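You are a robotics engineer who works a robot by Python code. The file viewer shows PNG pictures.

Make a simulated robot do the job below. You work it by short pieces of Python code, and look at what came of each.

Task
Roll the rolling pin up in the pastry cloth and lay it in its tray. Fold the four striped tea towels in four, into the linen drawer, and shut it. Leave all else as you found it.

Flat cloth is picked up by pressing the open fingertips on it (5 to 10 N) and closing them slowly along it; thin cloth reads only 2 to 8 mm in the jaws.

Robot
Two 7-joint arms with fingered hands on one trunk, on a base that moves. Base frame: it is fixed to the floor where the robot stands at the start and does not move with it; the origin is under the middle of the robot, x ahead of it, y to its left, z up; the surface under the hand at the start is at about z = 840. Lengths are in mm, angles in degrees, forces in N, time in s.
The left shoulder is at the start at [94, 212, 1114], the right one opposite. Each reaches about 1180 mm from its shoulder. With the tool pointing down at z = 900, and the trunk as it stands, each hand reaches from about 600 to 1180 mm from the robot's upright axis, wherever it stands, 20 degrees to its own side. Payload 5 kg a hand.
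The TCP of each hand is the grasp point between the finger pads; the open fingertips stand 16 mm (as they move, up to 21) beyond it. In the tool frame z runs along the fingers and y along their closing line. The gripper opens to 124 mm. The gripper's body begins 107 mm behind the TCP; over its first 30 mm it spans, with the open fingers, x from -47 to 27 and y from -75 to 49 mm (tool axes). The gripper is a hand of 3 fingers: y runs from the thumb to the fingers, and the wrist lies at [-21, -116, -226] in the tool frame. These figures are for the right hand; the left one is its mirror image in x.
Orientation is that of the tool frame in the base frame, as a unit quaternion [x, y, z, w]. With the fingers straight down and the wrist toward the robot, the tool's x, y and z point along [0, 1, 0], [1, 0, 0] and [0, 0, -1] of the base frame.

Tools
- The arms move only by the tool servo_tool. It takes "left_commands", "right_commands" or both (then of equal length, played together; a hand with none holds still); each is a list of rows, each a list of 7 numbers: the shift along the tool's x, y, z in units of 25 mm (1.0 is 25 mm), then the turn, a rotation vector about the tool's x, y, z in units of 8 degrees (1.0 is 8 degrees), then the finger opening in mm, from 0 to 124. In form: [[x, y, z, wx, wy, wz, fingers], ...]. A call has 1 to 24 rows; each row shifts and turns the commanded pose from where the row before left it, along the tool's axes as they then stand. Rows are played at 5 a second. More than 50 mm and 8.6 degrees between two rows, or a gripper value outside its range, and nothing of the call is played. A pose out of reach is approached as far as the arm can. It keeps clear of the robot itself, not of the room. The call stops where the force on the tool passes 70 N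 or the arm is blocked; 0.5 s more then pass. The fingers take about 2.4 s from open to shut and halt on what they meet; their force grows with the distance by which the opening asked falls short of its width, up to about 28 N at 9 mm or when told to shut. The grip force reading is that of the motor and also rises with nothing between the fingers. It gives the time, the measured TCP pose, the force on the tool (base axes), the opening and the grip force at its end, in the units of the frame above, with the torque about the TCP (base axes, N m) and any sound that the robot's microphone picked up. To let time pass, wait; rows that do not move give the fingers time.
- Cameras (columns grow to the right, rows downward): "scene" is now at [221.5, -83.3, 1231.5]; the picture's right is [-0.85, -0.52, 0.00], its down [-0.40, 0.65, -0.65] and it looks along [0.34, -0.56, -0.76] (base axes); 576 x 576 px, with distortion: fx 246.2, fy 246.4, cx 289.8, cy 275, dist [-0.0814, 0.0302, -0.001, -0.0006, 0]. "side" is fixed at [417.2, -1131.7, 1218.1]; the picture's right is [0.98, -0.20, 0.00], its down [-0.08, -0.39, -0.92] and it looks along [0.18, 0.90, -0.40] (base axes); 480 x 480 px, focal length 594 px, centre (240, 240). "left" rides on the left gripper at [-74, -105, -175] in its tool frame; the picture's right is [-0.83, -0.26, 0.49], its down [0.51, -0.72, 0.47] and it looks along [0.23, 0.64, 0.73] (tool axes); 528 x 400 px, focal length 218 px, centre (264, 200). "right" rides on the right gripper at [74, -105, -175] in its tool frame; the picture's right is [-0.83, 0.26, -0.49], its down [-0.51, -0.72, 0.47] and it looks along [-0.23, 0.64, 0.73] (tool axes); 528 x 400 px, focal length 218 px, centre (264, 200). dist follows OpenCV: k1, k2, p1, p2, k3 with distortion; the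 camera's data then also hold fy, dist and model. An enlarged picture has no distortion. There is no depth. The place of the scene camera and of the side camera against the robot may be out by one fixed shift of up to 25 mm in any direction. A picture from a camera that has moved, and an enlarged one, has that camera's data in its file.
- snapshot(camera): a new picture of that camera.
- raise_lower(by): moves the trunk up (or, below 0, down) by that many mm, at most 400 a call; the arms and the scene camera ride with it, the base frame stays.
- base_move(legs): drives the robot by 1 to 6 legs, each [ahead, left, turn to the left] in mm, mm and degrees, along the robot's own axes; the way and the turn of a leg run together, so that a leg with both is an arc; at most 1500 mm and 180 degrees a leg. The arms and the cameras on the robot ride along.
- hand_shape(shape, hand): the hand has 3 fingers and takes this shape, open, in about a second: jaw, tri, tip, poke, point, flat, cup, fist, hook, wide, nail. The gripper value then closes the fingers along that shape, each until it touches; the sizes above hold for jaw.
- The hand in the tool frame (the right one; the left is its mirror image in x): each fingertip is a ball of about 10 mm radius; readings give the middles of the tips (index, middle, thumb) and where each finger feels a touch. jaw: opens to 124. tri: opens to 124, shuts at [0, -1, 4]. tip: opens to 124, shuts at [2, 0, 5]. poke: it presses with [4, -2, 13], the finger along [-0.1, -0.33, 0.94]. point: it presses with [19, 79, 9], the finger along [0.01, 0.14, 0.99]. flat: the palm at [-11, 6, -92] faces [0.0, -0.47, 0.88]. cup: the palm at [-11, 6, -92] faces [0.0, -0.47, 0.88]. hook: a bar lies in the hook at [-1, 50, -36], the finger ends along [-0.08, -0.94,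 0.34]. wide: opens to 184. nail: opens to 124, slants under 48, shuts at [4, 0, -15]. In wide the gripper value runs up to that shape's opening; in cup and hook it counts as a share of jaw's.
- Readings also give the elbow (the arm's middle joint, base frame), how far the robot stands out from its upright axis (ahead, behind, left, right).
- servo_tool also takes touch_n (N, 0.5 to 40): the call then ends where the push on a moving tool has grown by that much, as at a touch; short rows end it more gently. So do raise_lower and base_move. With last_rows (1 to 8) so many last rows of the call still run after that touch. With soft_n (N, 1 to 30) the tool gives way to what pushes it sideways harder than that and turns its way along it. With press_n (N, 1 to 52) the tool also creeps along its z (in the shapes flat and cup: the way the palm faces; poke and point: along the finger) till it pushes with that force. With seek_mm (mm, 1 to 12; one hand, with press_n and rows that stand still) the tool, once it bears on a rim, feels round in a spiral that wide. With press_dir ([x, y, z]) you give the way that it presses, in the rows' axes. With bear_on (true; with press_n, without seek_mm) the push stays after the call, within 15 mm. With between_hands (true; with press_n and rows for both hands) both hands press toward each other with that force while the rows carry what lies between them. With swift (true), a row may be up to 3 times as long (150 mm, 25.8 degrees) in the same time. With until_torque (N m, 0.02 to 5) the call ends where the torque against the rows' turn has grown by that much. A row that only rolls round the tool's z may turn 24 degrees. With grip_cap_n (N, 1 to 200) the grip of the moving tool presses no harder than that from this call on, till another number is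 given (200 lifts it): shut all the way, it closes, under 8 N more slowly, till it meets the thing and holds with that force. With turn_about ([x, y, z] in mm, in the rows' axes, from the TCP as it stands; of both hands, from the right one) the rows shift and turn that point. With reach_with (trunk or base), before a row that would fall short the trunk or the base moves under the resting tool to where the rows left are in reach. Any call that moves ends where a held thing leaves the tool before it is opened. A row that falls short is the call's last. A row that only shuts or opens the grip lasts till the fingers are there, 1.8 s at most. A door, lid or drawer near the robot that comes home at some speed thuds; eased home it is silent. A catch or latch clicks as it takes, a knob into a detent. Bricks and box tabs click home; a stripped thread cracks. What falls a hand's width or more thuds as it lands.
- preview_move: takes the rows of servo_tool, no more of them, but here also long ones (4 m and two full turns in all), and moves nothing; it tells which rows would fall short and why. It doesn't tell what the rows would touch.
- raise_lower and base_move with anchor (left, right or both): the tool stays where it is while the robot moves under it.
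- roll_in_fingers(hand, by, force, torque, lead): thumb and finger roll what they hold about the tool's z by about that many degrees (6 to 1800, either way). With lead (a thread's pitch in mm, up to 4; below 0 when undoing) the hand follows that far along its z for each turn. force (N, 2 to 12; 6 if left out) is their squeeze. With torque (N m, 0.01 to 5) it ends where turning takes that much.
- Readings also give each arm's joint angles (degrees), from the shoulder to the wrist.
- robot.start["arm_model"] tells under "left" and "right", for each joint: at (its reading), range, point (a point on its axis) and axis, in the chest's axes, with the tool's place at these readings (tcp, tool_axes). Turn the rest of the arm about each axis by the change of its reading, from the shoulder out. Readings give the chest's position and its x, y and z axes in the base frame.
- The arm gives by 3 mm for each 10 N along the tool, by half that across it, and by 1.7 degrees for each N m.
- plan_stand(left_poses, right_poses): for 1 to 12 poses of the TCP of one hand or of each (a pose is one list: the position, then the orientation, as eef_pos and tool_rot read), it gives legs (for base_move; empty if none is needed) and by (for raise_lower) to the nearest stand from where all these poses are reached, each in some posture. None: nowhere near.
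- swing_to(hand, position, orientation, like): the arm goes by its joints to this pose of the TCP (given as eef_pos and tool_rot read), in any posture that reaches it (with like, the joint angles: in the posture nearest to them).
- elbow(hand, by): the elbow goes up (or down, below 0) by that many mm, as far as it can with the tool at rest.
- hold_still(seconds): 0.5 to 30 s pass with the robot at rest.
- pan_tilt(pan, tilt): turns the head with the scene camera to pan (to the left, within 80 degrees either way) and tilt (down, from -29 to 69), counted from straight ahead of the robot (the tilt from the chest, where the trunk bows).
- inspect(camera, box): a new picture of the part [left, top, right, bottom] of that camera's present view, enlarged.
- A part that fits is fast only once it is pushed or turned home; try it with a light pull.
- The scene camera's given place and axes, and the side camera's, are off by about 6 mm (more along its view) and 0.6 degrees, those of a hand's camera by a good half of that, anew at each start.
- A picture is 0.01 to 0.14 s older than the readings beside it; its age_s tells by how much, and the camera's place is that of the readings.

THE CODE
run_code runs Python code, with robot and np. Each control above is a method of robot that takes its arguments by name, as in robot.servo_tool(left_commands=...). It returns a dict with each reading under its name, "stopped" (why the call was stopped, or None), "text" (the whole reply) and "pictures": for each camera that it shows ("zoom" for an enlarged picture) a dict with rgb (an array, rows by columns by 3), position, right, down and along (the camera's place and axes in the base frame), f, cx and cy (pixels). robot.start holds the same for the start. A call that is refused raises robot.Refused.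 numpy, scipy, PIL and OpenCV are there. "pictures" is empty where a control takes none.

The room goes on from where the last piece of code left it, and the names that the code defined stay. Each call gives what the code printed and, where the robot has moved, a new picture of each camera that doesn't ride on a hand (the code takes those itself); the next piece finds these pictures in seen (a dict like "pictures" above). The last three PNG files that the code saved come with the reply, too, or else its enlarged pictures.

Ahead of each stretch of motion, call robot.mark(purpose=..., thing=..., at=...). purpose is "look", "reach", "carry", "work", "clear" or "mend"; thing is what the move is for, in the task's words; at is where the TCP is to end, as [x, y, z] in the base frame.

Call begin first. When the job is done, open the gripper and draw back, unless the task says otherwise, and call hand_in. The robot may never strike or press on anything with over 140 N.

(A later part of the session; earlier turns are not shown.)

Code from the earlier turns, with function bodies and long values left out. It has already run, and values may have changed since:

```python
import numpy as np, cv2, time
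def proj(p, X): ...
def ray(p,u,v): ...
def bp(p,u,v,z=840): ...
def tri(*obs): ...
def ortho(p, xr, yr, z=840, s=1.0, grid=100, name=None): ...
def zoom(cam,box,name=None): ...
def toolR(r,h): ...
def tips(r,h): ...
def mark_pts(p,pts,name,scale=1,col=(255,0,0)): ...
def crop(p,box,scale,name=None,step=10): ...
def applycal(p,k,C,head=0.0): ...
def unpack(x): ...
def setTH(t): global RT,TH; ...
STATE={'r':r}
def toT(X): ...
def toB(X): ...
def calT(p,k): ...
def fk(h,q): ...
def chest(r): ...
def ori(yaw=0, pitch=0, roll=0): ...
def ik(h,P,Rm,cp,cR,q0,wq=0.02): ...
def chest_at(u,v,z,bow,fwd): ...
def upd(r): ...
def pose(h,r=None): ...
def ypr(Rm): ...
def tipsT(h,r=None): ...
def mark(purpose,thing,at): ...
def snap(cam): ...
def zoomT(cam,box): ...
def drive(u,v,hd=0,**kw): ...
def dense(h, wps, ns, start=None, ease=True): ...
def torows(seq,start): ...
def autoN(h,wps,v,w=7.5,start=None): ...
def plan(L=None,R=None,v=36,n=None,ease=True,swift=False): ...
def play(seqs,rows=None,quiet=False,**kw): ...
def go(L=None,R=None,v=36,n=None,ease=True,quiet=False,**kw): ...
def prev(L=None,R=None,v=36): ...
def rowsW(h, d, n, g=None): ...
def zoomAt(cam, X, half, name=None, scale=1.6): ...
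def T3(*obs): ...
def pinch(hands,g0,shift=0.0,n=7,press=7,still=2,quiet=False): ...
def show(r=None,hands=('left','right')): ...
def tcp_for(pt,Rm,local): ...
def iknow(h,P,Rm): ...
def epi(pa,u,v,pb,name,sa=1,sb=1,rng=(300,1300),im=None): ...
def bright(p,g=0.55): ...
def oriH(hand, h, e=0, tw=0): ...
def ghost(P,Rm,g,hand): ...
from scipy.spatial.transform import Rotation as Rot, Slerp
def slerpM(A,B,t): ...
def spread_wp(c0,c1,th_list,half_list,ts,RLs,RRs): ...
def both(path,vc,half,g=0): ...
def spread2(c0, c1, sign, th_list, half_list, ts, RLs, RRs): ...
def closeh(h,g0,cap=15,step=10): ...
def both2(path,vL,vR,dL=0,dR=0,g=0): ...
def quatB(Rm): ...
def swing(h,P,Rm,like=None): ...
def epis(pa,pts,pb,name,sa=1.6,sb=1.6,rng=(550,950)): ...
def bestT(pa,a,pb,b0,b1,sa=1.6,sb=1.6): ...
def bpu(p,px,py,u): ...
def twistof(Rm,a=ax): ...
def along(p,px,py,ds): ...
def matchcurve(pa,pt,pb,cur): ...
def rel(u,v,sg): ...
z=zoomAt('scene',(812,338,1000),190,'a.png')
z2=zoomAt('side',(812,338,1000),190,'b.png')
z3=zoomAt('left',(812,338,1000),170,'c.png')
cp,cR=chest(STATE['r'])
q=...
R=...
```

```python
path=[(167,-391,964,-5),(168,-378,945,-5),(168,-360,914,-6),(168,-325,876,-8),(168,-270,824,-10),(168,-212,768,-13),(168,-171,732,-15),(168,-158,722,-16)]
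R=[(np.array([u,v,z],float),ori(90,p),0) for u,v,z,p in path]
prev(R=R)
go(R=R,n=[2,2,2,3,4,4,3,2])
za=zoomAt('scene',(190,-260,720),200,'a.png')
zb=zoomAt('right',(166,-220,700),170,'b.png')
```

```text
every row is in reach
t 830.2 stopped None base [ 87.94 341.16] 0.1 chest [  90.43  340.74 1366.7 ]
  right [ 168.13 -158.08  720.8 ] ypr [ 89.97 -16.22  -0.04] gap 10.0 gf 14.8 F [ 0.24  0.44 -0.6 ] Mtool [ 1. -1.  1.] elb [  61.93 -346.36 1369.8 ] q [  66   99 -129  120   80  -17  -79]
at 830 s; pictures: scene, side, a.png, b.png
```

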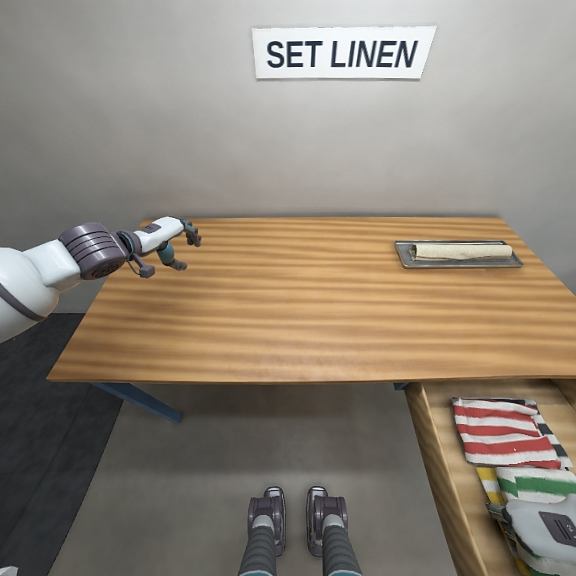

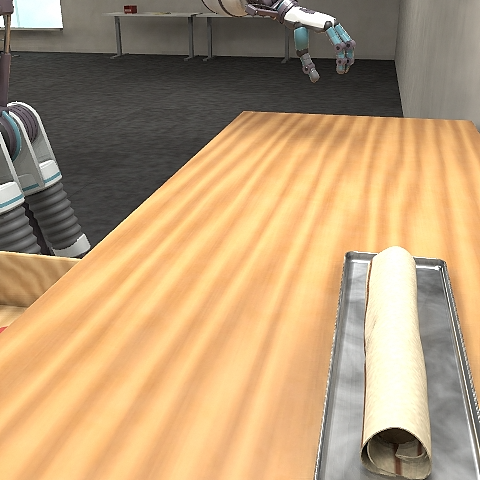

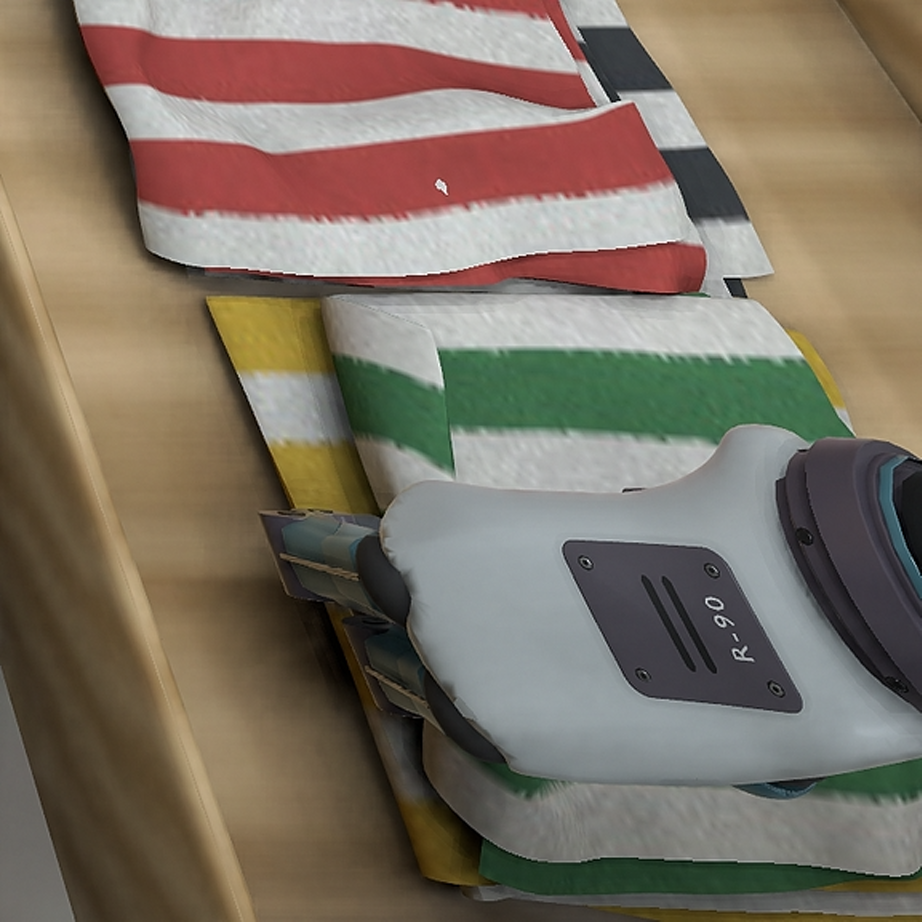

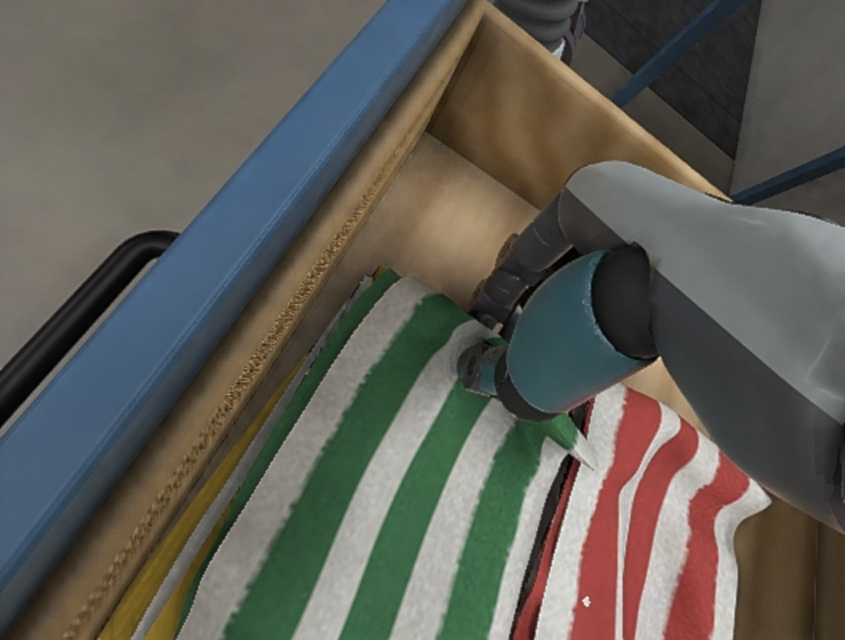

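```python
R=[(np.array([168,-147,721.]),ori(90,-26),0)]
R2=[(np.array([168,-144,721.]),ori(90,-26),14),(np.array([168,-137,723.]),ori(90,-25),30),(np.array([168,-127,738.]),ori(90,-18),44),(np.array([168,-126,778.]),ori(90,-8),50),(np.array([165,-160,900.]),ori(90,0),56)]
prev(R=R+R2)
go(R=R,n=[4],touch_n=8)
za=zoomAt('scene',(190,-260,720),200,'a.png')
```

```text
every row is in reach
t 831.8 stopped None base [ 87.94 341.16] 0.1 chest [  91.6   341.04 1365.1 ]
  right [ 167.94 -146.34  720.8 ] ypr [ 90.09 -25.74  -0.02] gap 9.9 gf 15.2 F [ 0.39 -0.38 -0.4 ] Mtool [-2. -3.  0.] elb [  79.86 -348.77 1355.2 ] q [  64   96 -129  126   37  -25  -35]
at 832 s; pictures: scene, side, a.png
```

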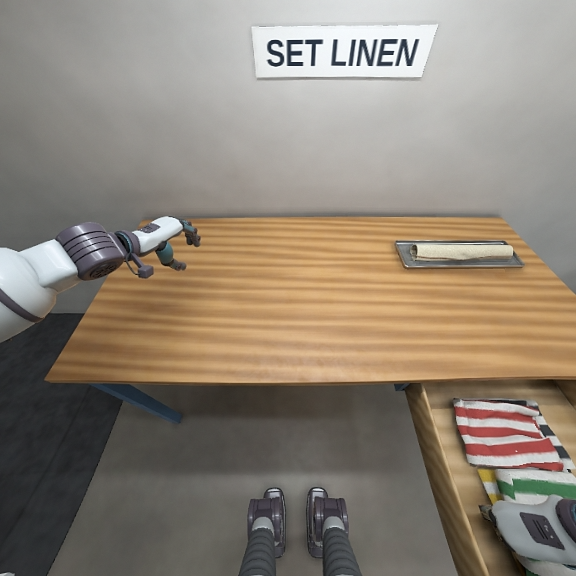

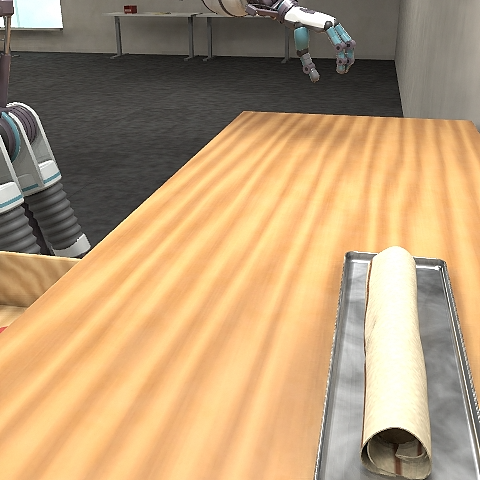

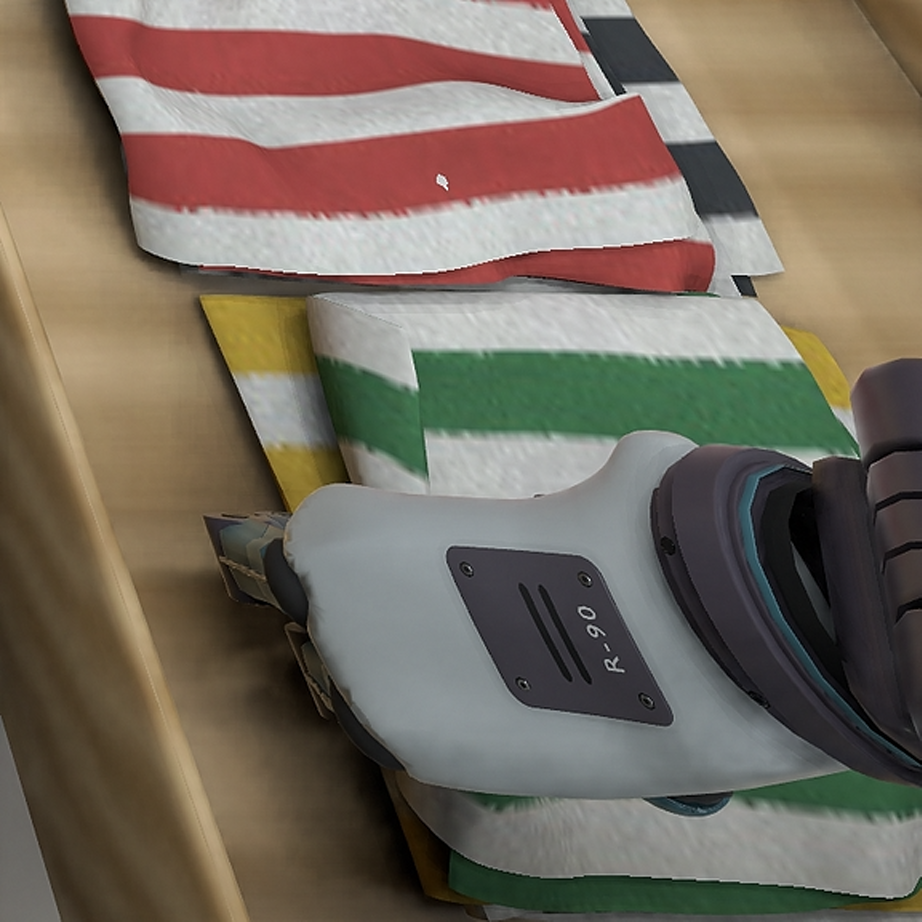

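```python
mark('clear','green striped tea towel',(165,-160,900))
go(R=R2,n=[2,2,3,3,5])
za=zoomAt('scene',(230,-240,700),230,'a.png')
zb=zoomAt('right',(200,-250,700),200,'b.png')
pr=snap('right')
o=ortho(pr,(0,470),(-540,20),z=703,s=1.6,grid=50,name='c.png')
```

```text
t 835.9 stopped None base [ 87.94 341.16] 0.1 chest [  88.82  340.9  1366.2 ]
  right [ 160.94 -161.83  900.  ] ypr [90.1  -0.09 -0.14] gap 53.7 gf 0.1 F [ 0.97 -0.22  0.3 ] Mtool [ 1.  1. -0.] elb [ -58.9  -300.43 1498.7 ] q [  59  121 -108  127  130  -42 -126]
at 836 s; pictures: scene, side, a.png, b.png, c.png
```

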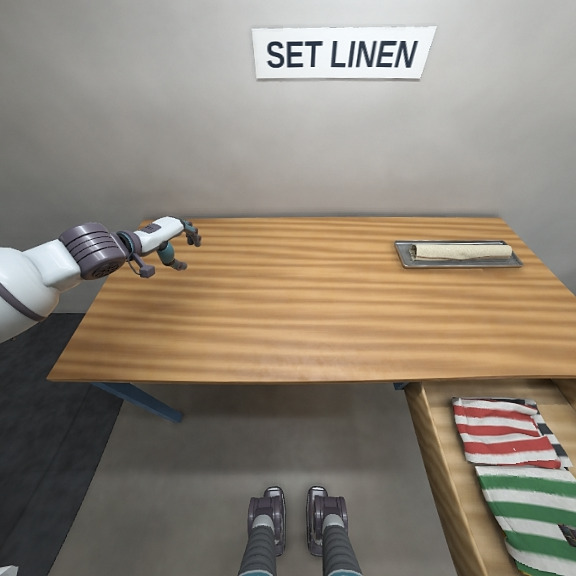

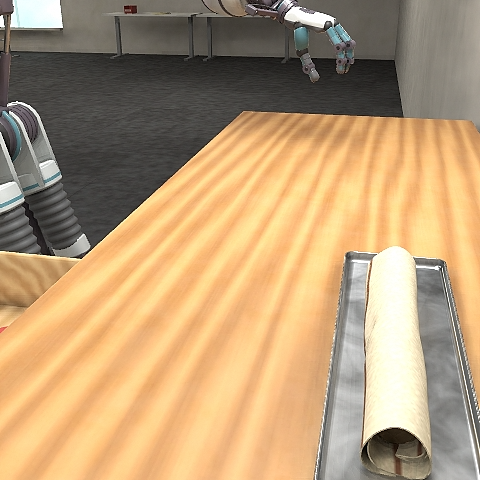

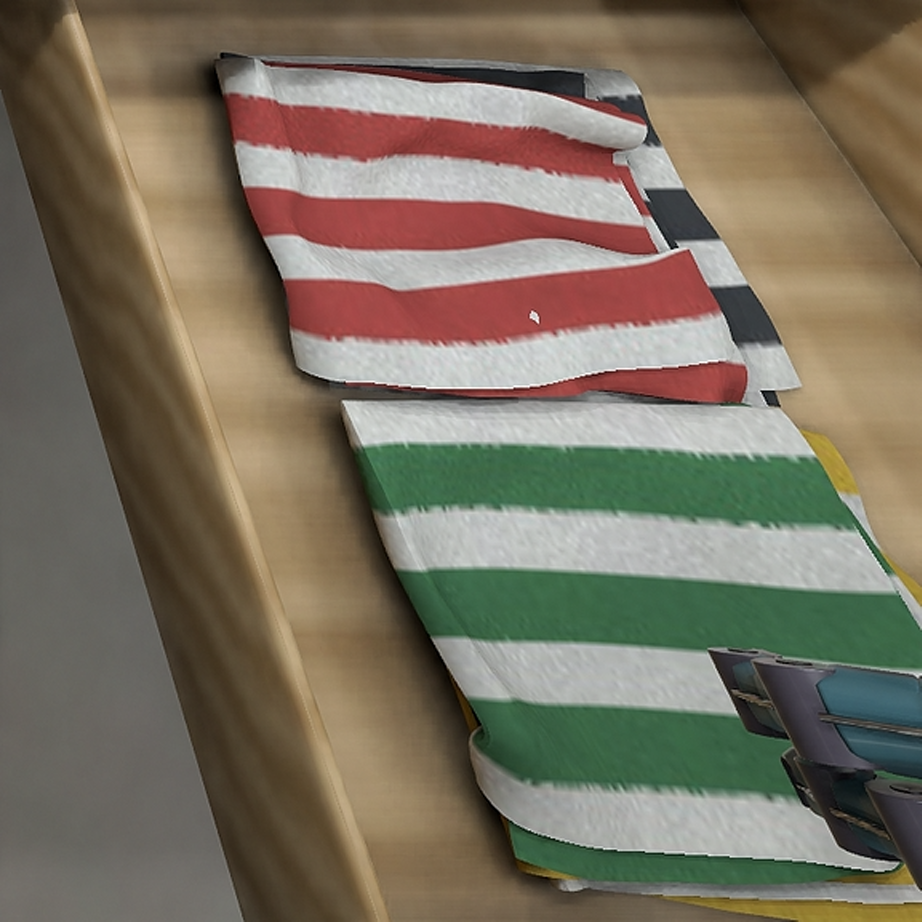

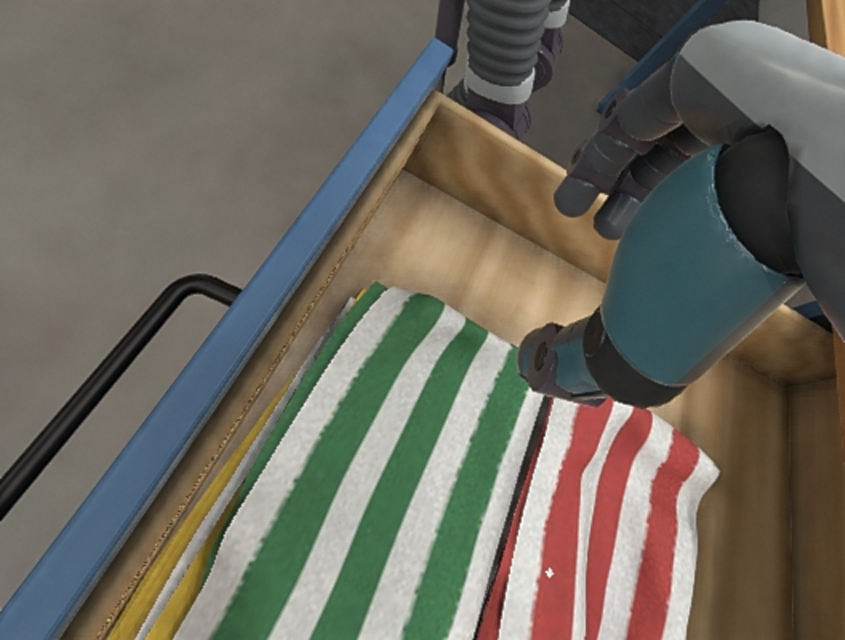

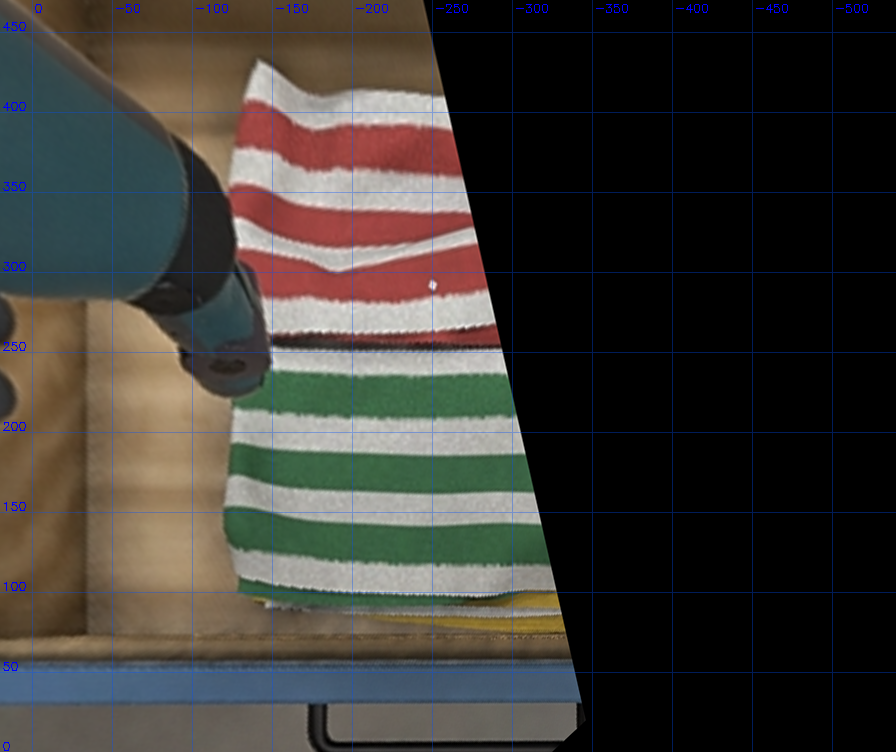

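```python
cp,cR=chest(STATE['r'])
for yaw,pt in ((0,15),(0,5),(20,10)):
    q=np.array(STATE['r']['right_joint angles'])
    W=[(np.array([70,-215,905.]),ori(55,4),40),(np.array([-35,-258,880.]),ori(15,pt),25),(np.array([-55,-262,780.]),ori(yaw,pt),20),(np.array([-50,-262,700.]),ori(yaw,pt),20),(np.array([170,-262,700.]),ori(yaw,pt),20),(np.array([385,-262,700.]),ori(yaw,pt),20)]
    prev(R=W)
    for P_,R_,g in W:
        q,err,pts=ik('right',P_,R_,cp,cR,q); print(yaw,pt,np.round(P_),np.round(q),round(err,1),np.round(pts[3]),np.round(pts[5]))
```

```text
right hand would fall short: row 7, 8, 9, 10, 11, 12, 13, 14, 15, 16, 17, 18, 19, 20, 21, 22, 23, 24 (row 7: joint 2, 5 at its end (1 is at the shoulder); short by 18.0 mm and 7.0 degrees; another posture of the arm reaches the last pose; with reach_with the robot looks for a place from which the rows are in reach)
0 15 [  70. -215.  905.] [  75.  138. -126.  119.  147.  -45. -129.] 0.0 [-202. -214. 1490.] [  12. -335. 1122.]
0 15 [ -35. -258.  880.] [  87.  147. -138.  102.  164.  -49. -127.] 56.9 [-274. -152. 1430.] [-148. -366. 1063.]
0 15 [ -55. -262.  780.] [  98.  147. -147.   96.  164.  -38. -121.] 78.9 [-283. -148. 1355.] [-163. -346.  977.]
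0 15 [ -50. -262.  700.] [ 102.  147. -147.   92.  163.  -39. -121.] 93.2 [-281. -148. 1321.] [-158. -363.  954.]
0 15 [ 170. -262.  700.] [ 117.  147. -147.  102.  140.  -22.  -97.] 39.7 [-258. -148. 1226.] [  17. -316.  921.]
0 15 [ 385. -262.  700.] [ 143.  147. -147.  101.   87.  -31.  -48.] 42.1 [-161. -148. 1079.] [ 216. -320.  921.]
right hand would fall short: row 7, 8, 9, 10, 11, 12, 13, 14, 15, 16, 17, 18, 19, 20, 21, 22, 23, 24 (row 7: joint 2, 5 at its end (1 is at the shoulder); short by 4.0 mm and 1.0 degrees; another posture of the arm reaches the last pose; with reach_with the robot looks for a place from which the rows are in reach)
0 5 [  70. -215.  905.] [  75.  138. -126.  119.  147.  -45. -129.] 0.0 [-202. -214. 1490.] [  12. -335. 1122.]
0 5 [ -35. -258.  880.] [  80.  147. -137.  110.  164.  -37. -126.] 29.8 [-263. -152. 1474.] [-133. -334. 1091.]
0 5 [ -55. -262.  780.] [  93.  147. -147.  103.  164.  -27. -120.] 43.1 [-282. -148. 1388.] [-152. -314.  999.]
0 5 [ -50. -262.  700.] [ 101.  147. -147.   97.  153.  -30. -111.] 69.5 [-282. -148. 1334.] [-138. -341.  962.]
0 5 [ 170. -262.  700.] [ 118.  147. -147.  106.  107.  -20.  -65.] 19.1 [-256. -148. 1220.] [  42. -300.  930.]
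0 5 [ 385. -262.  700.] [ 146.  147. -147.  103.   70.  -40.  -33.] 31.4 [-145. -148. 1064.] [ 247. -311.  937.]
right hand would fall short: row 7, 8, 9, 10, 11, 12, 13, 14, 15, 16, 17, 18, 19, 20, 23, 24 (row 7: joint 2, 5 at its end (1 is at the shoulder); short by 12.0 mm and 4.0 degrees; another posture of the arm reaches the last pose; with reach_with the robot looks for a place from which the rows are in reach)
20 10 [  70. -215.  905.] [  75.  138. -126.  119.  147.  -45. -129.] 0.0 [-202. -214. 1490.] [  12. -335. 1122.]
20 10 [ -35. -258.  880.] [  84.  147. -137.  106.  164.  -43. -126.] 43.7 [-269. -152. 1453.] [-140. -350. 1078.]
20 10 [ -55. -262.  780.] [  95.  147. -147.   96.  164.  -46. -136.] 13.0 [-283. -148. 1371.] [-180. -346.  987.]
20 10 [ -50. -262.  700.] [ 107.  147. -147.   88.  149.  -50. -125.] 50.8 [-276. -148. 1292.] [-152. -378.  934.]
20 10 [ 170. -262.  700.] [ 122.  147. -147.   98.  127.  -37. -100.] 1.0 [-244. -148. 1193.] [  34. -335.  903.]
20 10 [ 385. -262.  700.] [ 150.  147. -147.   96.   91.  -48.  -67.] 11.3 [-125. -148. 1048.] [ 248. -344.  910.]
at 836 s; pictures: scene, side
```

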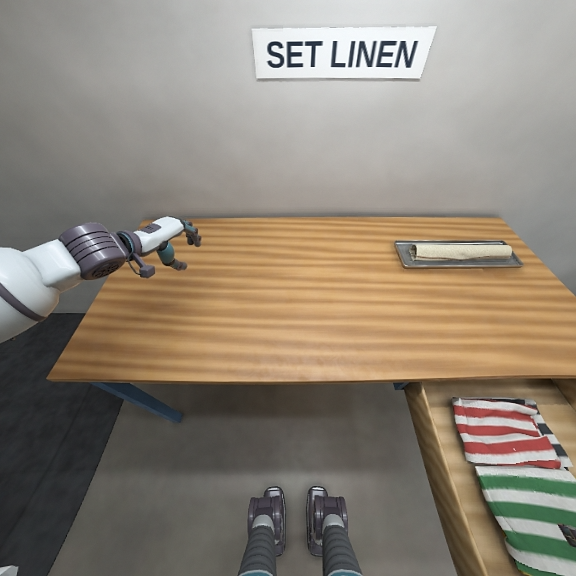

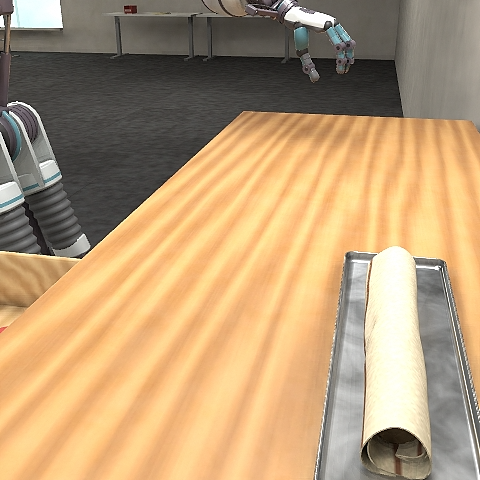

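```python
for back in (250,330,420):
  cp2=cp-np.array([back,0,0])
  for yaw,pt in ((0,15),(15,15)):
    q=np.array(STATE['r']['right_joint angles'])
    P0=pose('right')[0]-np.array([back,0,0])
    W=[(P0+(np.array([-60,-262,760.])-P0)*t,slerpM(ori(90,0),ori(yaw,pt),t)) for t in (0.25,0.5,0.75,1)]+[(np.array([u,-262,698.]),ori(yaw,pt)) for u in (-50,170,385)]
    for i,(P_,R_) in enumerate(W):
        q,err,pts=ik('right',P_,R_,cp2,cR,q)
        if i>=3: print(back,yaw,pt,np.round(P_),np.round(q),round(err,1),np.round(pts[3]),np.round(pts[5]))
```

```text
250 0 15 [ -60. -262.  760.] [ 112.  147. -147.  109.  156.  -15. -111.] 0.0 [-517. -150. 1258.] [-230. -283.  948.]
250 0 15 [ -50. -262.  698.] [ 120.  147. -147.  103.  131.  -22.  -89.] 37.6 [-500. -148. 1205.] [-206. -315.  918.]
250 0 15 [ 170. -262.  698.] [ 148.  147. -147.  100.   83.  -35.  -46.] 50.0 [-385. -148. 1056.] [  -2. -327.  924.]
250 0 15 [ 385. -262.  698.] [ 170.  147. -147.   91.   76.  -48.  -43.] 127.3 [-252. -148.  987.] [ 132. -365.  954.]
250 15 15 [ -60. -262.  760.] [ 110.  140. -147.  104.  157.  -27. -118.] 0.0 [-486. -193. 1275.] [-219. -327.  948.]
250 15 15 [ -50. -262.  698.] [ 124.  147. -147.   97.  132.  -35. -101.] 14.8 [-487. -148. 1179.] [-203. -339.  898.]
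250 15 15 [ 170. -262.  698.] [ 152.  147. -147.   94.   94.  -45.  -67.] 29.3 [-361. -148. 1038.] [  10. -352.  907.]
250 15 15 [ 385. -262.  698.] [ 170.  147. -147.   89.   84.  -52.  -59.] 120.5 [-252. -148.  987.] [ 128. -371.  945.]
330 0 15 [ -60. -262.  760.] [ 120.  145. -147.  110.  118.  -13.  -73.] 0.1 [-568. -164. 1208.] [-230. -283.  948.]
330 0 15 [ -50. -262.  698.] [ 129.  147. -147.  103.  108.  -23.  -67.] 34.2 [-550. -148. 1150.] [-212. -312.  915.]
330 0 15 [ 170. -262.  698.] [ 159.  147. -147.   95.   78.  -43.  -43.] 70.7 [-401. -148. 1014.] [ -13. -347.  934.]
330 0 15 [ 385. -262.  698.] [ 170.  147. -147.   93.   75.  -45.  -42.] 184.7 [-332. -148.  987.] [  58. -357.  967.]
330 15 15 [ -60. -262.  760.] [ 119.  138. -147.  105.  138.  -24.  -98.] 0.0 [-539. -205. 1229.] [-219. -327.  948.]
330 15 15 [ -50. -262.  698.] [ 134.  147. -147.   98.  116.  -36.  -86.] 12.1 [-534. -148. 1127.] [-206. -337.  896.]
330 15 15 [ 170. -262.  698.] [ 164.  147. -147.   89.   87.  -53.  -63.] 50.8 [-371. -148. 1001.] [   2. -372.  918.]
330 15 15 [ 385. -262.  698.] [ 170.  147. -147.   92.   83.  -49.  -57.] 183.5 [-332. -148.  987.] [  55. -362.  960.]
420 0 15 [ -60. -262.  760.] [  89.  103. -147.  110.  101.   30.  -25.] 0.0 [-404. -341. 1351.] [-230. -283.  948.]
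420 0 15 [ -50. -262.  698.] [  77.   88. -147.  102.  105.   45.  -19.] 0.0 [-287. -348. 1319.] [-220. -283.  886.]
420 0 15 [ 170. -262.  698.] [  85.   74. -141.   90.  119.   32.  -19.] 0.0 [-170. -324. 1293.] [  -0. -283.  886.]
420 0 15 [ 385. -262.  698.] [  83.   55. -134.   63.  113.   19.    0.] 0.0 [ -40. -249. 1247.] [ 215. -283.  886.]
420 15 15 [ -60. -262.  760.] [ 111.  120. -147.  107.  164.  -12. -109.] 29.0 [-526. -294. 1294.] [-215. -331.  980.]
420 15 15 [ -50. -262.  698.] [ 107.  113. -147.  106.  164.   -8. -104.] 83.5 [-474. -320. 1316.] [-187. -331.  978.]
420 15 15 [ 170. -262.  698.] [  88.   72. -147.   84.   88.   31.    3.] 0.0 [-155. -320. 1297.] [  11. -327.  886.]
420 15 15 [ 385. -262.  698.] [  85.   50. -147.   55.   77.   29.   36.] 0.0 [ -10. -226. 1247.] [ 226. -327.  886.]
at 836 s; pictures: none, as the robot has not moved
```

```python
P0,R0_=pose('right')
for back in (380,450):
  q=np.array(STATE['r']['right_joint angles'])
  for s in np.linspace(0.1,1,10):
    cp2=cp-np.array([back*s,0,0]); q,err,pts=ik('right',P0,R0_,cp2,cR,q)
  print('anchored',back,np.round(q),round(err,1),np.round(pts[3]))
  q0=q.copy()
  for yaw,pt in ((0,15),(20,12)):
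    q=q0.copy()
    W=[(P0+(np.array([-55,-262,880.])-P0)*t,slerpM(ori(90,0),ori(yaw,pt),t)) for t in np.linspace(0.1,1,10)]+[(np.array([-55,-262,z]),ori(yaw,pt)) for z in (820,760,698)]+[(np.array([u,-262,698.]),ori(yaw,pt)) for u in (50,170,280,385)]
    for i,(P_,R_) in enumerate(W):
        q,err,pts=ik('right',P_,R_,cp2,cR,q)
        if i in (4,9,12,14,16): print(back,yaw,pt,np.round(P_),np.round(q),round(err,1),np.round(pts[3]),np.round(pts[5]))
```

```text
anchored 380 [ 68.  86. -84.  99. 125. -60. -95.] 0.0 [-208. -345. 1326.]
380 0 15 [  53. -212.  890.] [  70.  106. -103.  113.  153.  -23. -101.] 0.0 [-360. -340. 1407.] [ -42. -321. 1099.]
380 0 15 [ -55. -262.  880.] [  98.  131. -133.  122.  164.   -0. -100.] 0.0 [-563. -251. 1352.] [-225. -283. 1068.]
380 0 15 [ -55 -262  698] [ 135.  147. -147.  103.   97.  -26.  -57.] 36.2 [-577. -148. 1118.] [-220. -314.  916.]
380 0 15 [ 170. -262.  698.] [ 166.  147. -147.   91.   77.  -48.  -44.] 87.1 [-405. -148.  994.] [ -22. -364.  940.]
380 0 15 [ 385. -262.  698.] [ 170.  147. -147.   94.   75.  -43.  -41.] 224.9 [-382. -148.  987.] [  11. -352.  974.]
380 20 12 [  53. -212.  890.] [  66.  104.  -98.  110.  149.  -32. -101.] 0.0 [-339. -344. 1404.] [ -15. -334. 1103.]
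380 20 12 [ -55. -262.  880.] [  89.  123. -126.  116.  164.  -17. -106.] 0.0 [-509. -287. 1389.] [-198. -337. 1077.]
380 20 12 [ -55 -262  698] [ 104.  115. -147.  105.  164.  -13. -110.] 70.1 [-450. -314. 1322.] [-179. -339.  972.]
380 20 12 [ 170. -262.  698.] [  -8.   72.  -23.   86.  164.  -12. -103.] 0.1 [-291. -323. 1203.] [  27. -337.  895.]
380 20 12 [ 385. -262.  698.] [ 41.  60. -58.  59. 138. -22. -76.] 0.0 [-120. -269. 1141.] [ 242. -337.  895.]
anchored 450 [ 71.  78. -83.  90. 124. -65. -94.] 0.0 [-222. -331. 1298.]
450 0 15 [  53. -212.  890.] [ 65. 100. -95. 108. 148. -23. -92.] 0.0 [-379. -349. 1386.] [ -42. -321. 1099.]
450 0 15 [ -55. -262.  880.] [  99.  121. -132.  120.  164.    6.  -94.] 0.0 [-569. -293. 1348.] [-225. -283. 1068.]
450 0 15 [ -55 -262  698] [  79.   87. -147.  101.  107.   43.  -19.] 0.0 [-307. -347. 1317.] [-225. -283.  886.]
450 0 15 [ 170. -262.  698.] [  85.   71. -141.   87.  120.   30.  -18.] 0.0 [-181. -317. 1289.] [  -0. -283.  886.]
450 0 15 [ 385. -262.  698.] [  82.   52. -134.   58.  107.   17.    9.] 0.0 [ -50. -231. 1237.] [ 215. -283.  886.]
450 20 12 [  53. -212.  890.] [ 64.  97. -91. 104. 145. -33. -94.] 0.0 [-362. -350. 1377.] [ -15. -334. 1103.]
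450 20 12 [ -55. -262.  880.] [  89.  116. -123.  114.  164.  -13. -101.] 0.0 [-520. -316. 1380.] [-198. -337. 1077.]
450 20 12 [ -55 -262  698] [ 104.  105. -147.  104.  164.   -8. -103.] 75.0 [-443. -338. 1326.] [-173. -330.  975.]
450 20 12 [ 170. -262.  698.] [ 11.  70. -38.  79. 149. -14. -87.] 0.0 [-312. -313. 1180.] [  27. -337.  895.]
450 20 12 [ 385. -262.  698.] [ 48.  50. -56.  44. 131. -29. -75.] 0.0 [-125. -220. 1114.] [ 242. -337.  895.]
at 836 s; pictures: none, as the robot has not moved
```

```python
mark('reach','handle of the linen drawer',(-45,-262,705))
drive(-122,341,0); show()
pr=snap('right'); mark_pts(pr,[],'a.png',scale=1.8)
za=zoomAt('scene',(240,-260,700),300,'b.png')
o=ortho(pr,(-100,300),(-540,40),z=722,s=1.6,grid=50,name='c.png')
```

```text
t 838.1 stopped None base [-114.62  341.28] -0.2 chest [-119.97  341.75 1367.4 ]
  left [ 528.86  640.37 1021.7 ] ypr [-19.9   20.16   0.31] gap 52.3 gf 0.0 F [ 0.16 -0.37  0.5 ] Mtool [-1. -5.  1.] elb [  19.53 1003.5  1237.8 ] q [ 47  72 -51 120  36 -36  43]
  right [ -50.72 -160.95  902.2 ] ypr [89.87 -0.09 -0.14] gap 53.8 gf 0.1 F [ 0.61 -0.39  0.  ] Mtool [-0.  1.  2.] elb [-270.96 -300.6  1497.7 ] q [  59  121 -108  127  130  -42 -126]
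at 838 s; pictures: scene, side, a.png, b.png, c.png
```

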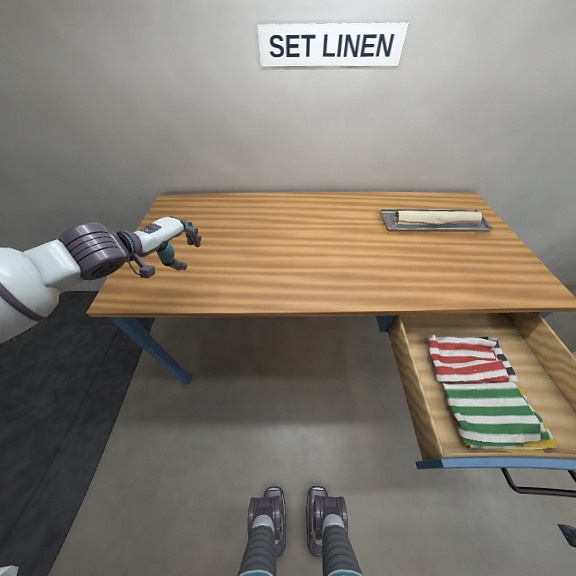

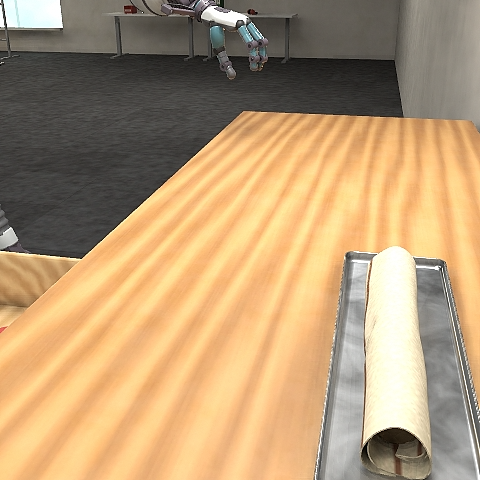

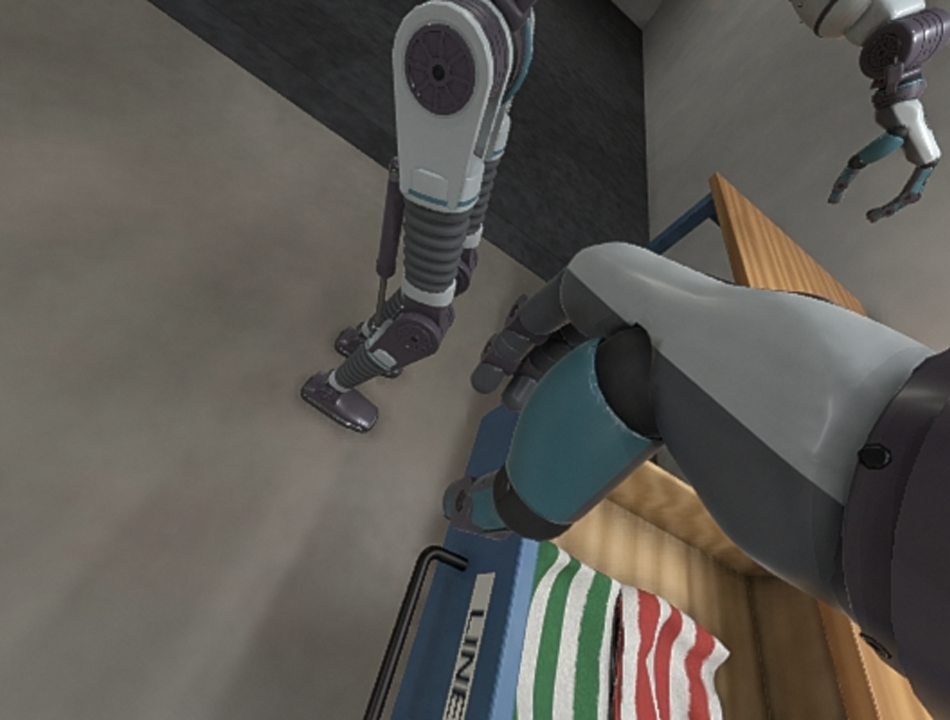

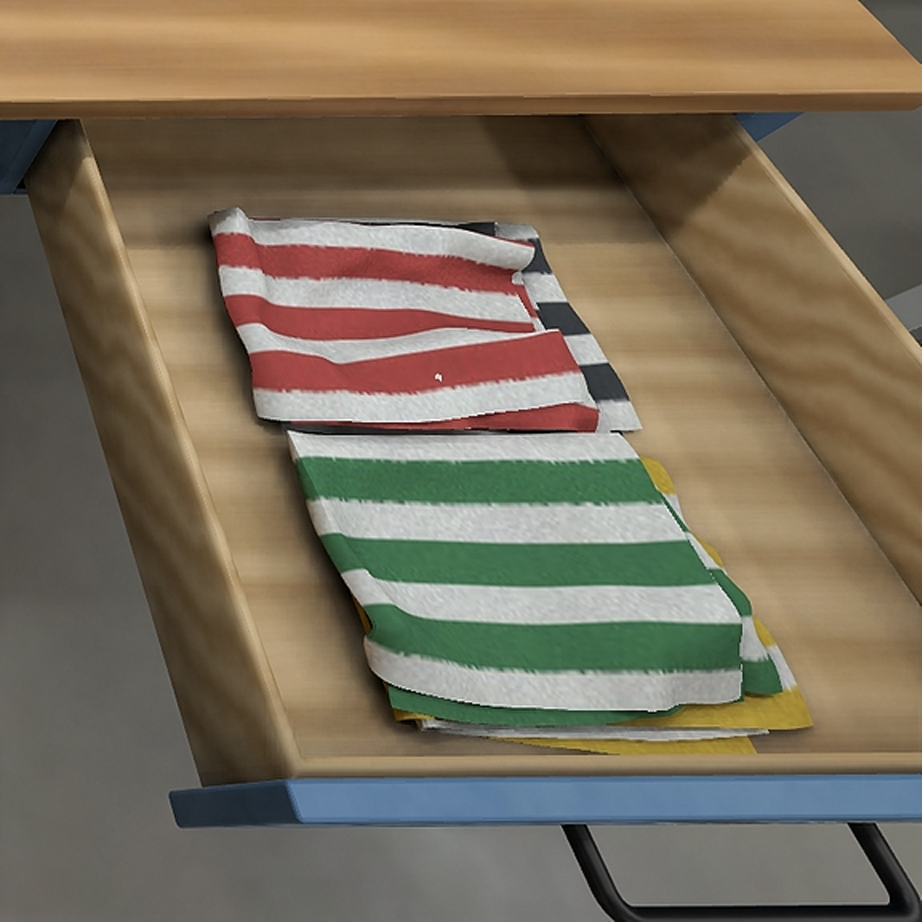

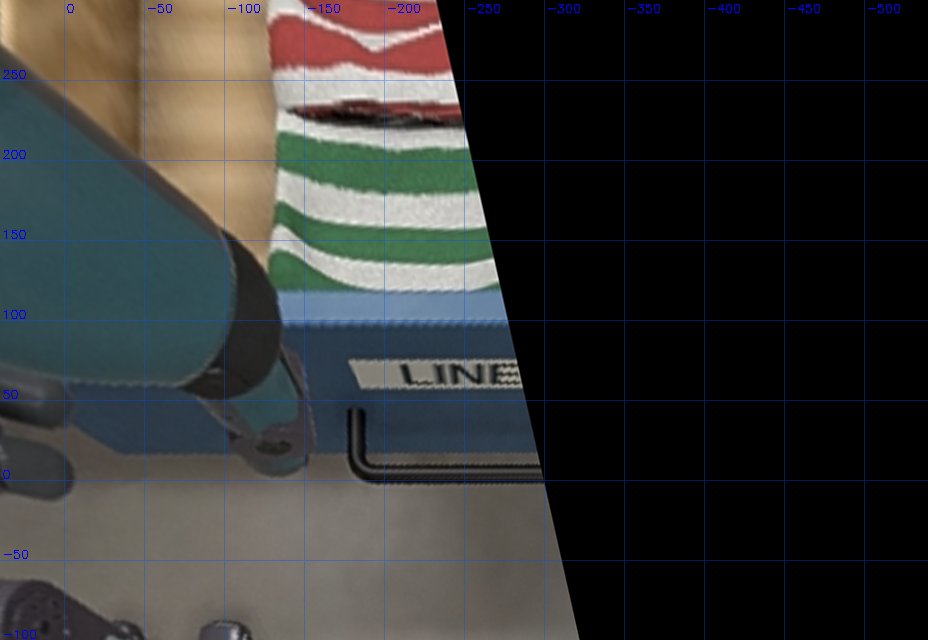

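```python
Rpush=Rot.from_euler('y',-12,degrees=True).as_matrix()@ori(88,0)
print(Rpush[:,2])
R=[(np.array([-52,-235,835.]),slerpM(ori(90,0),Rpush,0.4),50),(np.array([-50,-292,740.]),slerpM(ori(90,0),Rpush,0.9),46),(np.array([-38,-300,708.]),Rpush,44)]
Rp_=[(np.array([u,-300,708.]),Rpush,44) for u in (100,240,385)]
prev(R=R+Rp_)
cp,cR=chest(STATE['r']); q=np.array(STATE['r']['right_joint angles'])
for P_,R_,g in R+Rp_:
    q,err,pts=ik('right',P_,R_,cp,cR,q); print(np.round(P_),np.round(q),round(err,1),np.round(pts[3]),np.round(pts[5]))
```

```text
[ 0.21  0.   -0.98]
right hand would fall short: row 12 (row 12: joint 3, 5, 7 at its end (1 is at the shoulder); short by 8.0 mm and 0.0 degrees; another posture of the arm reaches the last pose; with reach_with the robot looks for a place from which the rows are in reach)
[ -52. -235.  835.] [  69.  116. -120.  113.  138.  -44. -141.] 0.0 [-268. -312. 1445.] [ -51. -351. 1061.]
[ -50. -292.  740.] [  89.  110. -144.   96.  149.  -45. -160.] 0.0 [-248. -326. 1364.] [ -75. -409.  965.]
[ -38. -300.  708.] [  86.  102. -147.   92.  164.  -42. -171.] 5.6 [-190. -341. 1357.] [ -65. -414.  938.]
[ 100. -300.  708.] [  93.   93. -147.   88.  164.  -42. -161.] 2.9 [-109. -349. 1334.] [  71. -415.  935.]
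[ 240. -300.  708.] [  74.   82. -122.   78.  164.  -46. -152.] 0.0 [ -21. -339. 1302.] [ 210. -417.  932.]
[ 385. -300.  708.] [  75.   68. -118.   60.  164.  -53. -145.] 0.0 [  77. -303. 1258.] [ 355. -417.  932.]
at 838 s; pictures: scene, side
```

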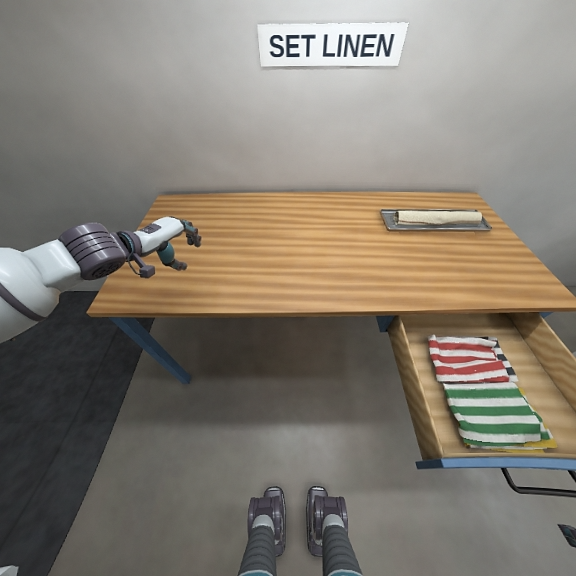

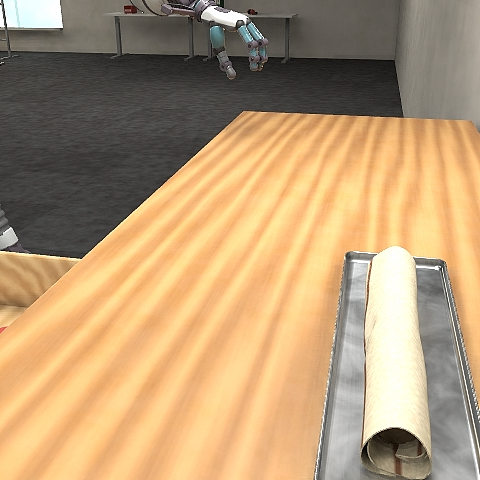

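```python
def Rlean(l,yaw=86,p=-10): return Rot.from_euler('y',-l,degrees=True).as_matrix()@ori(yaw,p)
R=[(np.array([-52,-230,835.]),Rlean(0,89,-4),50),(np.array([-50,-285,742.]),Rlean(0,87,-9),46),(np.array([-40,-295,708.]),Rlean(0),44)]
Rp_=[(np.array([u,-295,708.]),Rlean(l),44) for u,l in ((100,2),(240,5),(385,6))]
prev(R=R+Rp_)
q=np.array(STATE['r']['right_joint angles'])
for P_,R_,g in R+Rp_:
    q,err,pts=ik('right',P_,R_,cp,cR,q); print(np.round(P_),np.round(q),round(err,1),np.round(pts[3]),np.round(pts[5]))
```

```text
every row is in reach
[ -52. -230.  835.] [  62.  115. -115.  116.  132.  -40. -131.] 0.0 [-242. -319. 1458.] [ -32. -330. 1068.]
[ -50. -285.  742.] [  66.  104. -125.  103.  139.  -32. -138.] 0.0 [-185. -341. 1398.] [ -33. -365.  983.]
[ -40. -295.  708.] [  68.   99. -129.   99.  145.  -30. -142.] 0.0 [-156. -347. 1372.] [ -24. -371.  950.]
[ 100. -295.  708.] [  72.   92. -123.   94.  138.  -34. -129.] 0.0 [-101. -349. 1341.] [ 108. -371.  951.]
[ 240. -295.  708.] [  76.   83. -120.   84.  140.  -38. -124.] 0.0 [ -24. -341. 1308.] [ 235. -371.  951.]
[ 385. -295.  708.] [  78.   69. -116.   67.  144.  -45. -123.] 0.0 [  76. -306. 1270.] [ 376. -371.  951.]
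at 838 s; pictures: scene, side
```

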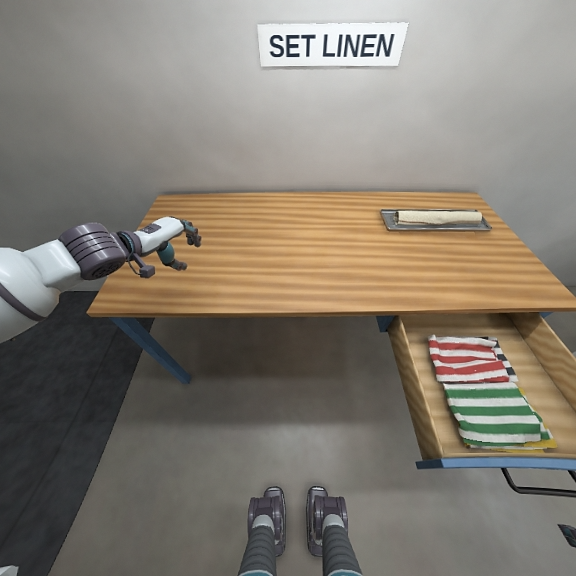

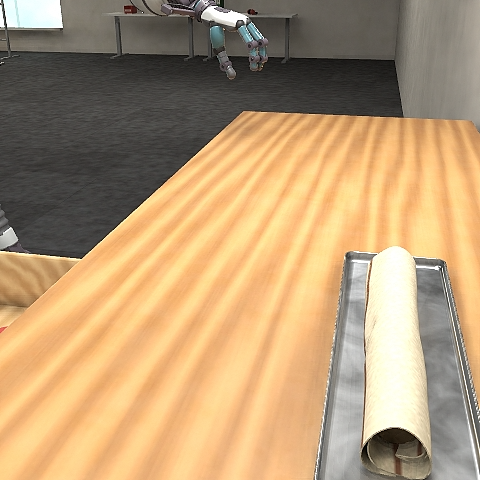

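```python
go(R=R,n=[3,3,3])
print(tipsT('right'))
zb=zoomAt('right',(-10,-265,722),90,'a.png')
za=zoomAt('scene',(10,-250,740),130,'b.png')
```

```text
t 840.3 stopped None base [-114.49  341.23] -0.2 chest [-120.09  341.26 1367.3 ]
  right [ -39.34 -295.66  705.7 ] ypr [86.12 -9.93  0.02] gap 43.2 gf 0.1 F [0.24 1.42 0.4 ] Mtool [ 0.  2. -0.] elb [-156.68 -346.81 1370.1 ] q [  70  100 -131   98  144  -30 -142]
[[ -44.93 -264.17  695.7 ]
 [ -21.51 -266.21  695.46]
 [ -41.11 -329.18  707.11]]
at 840 s; pictures: scene, side, a.png, b.png
```

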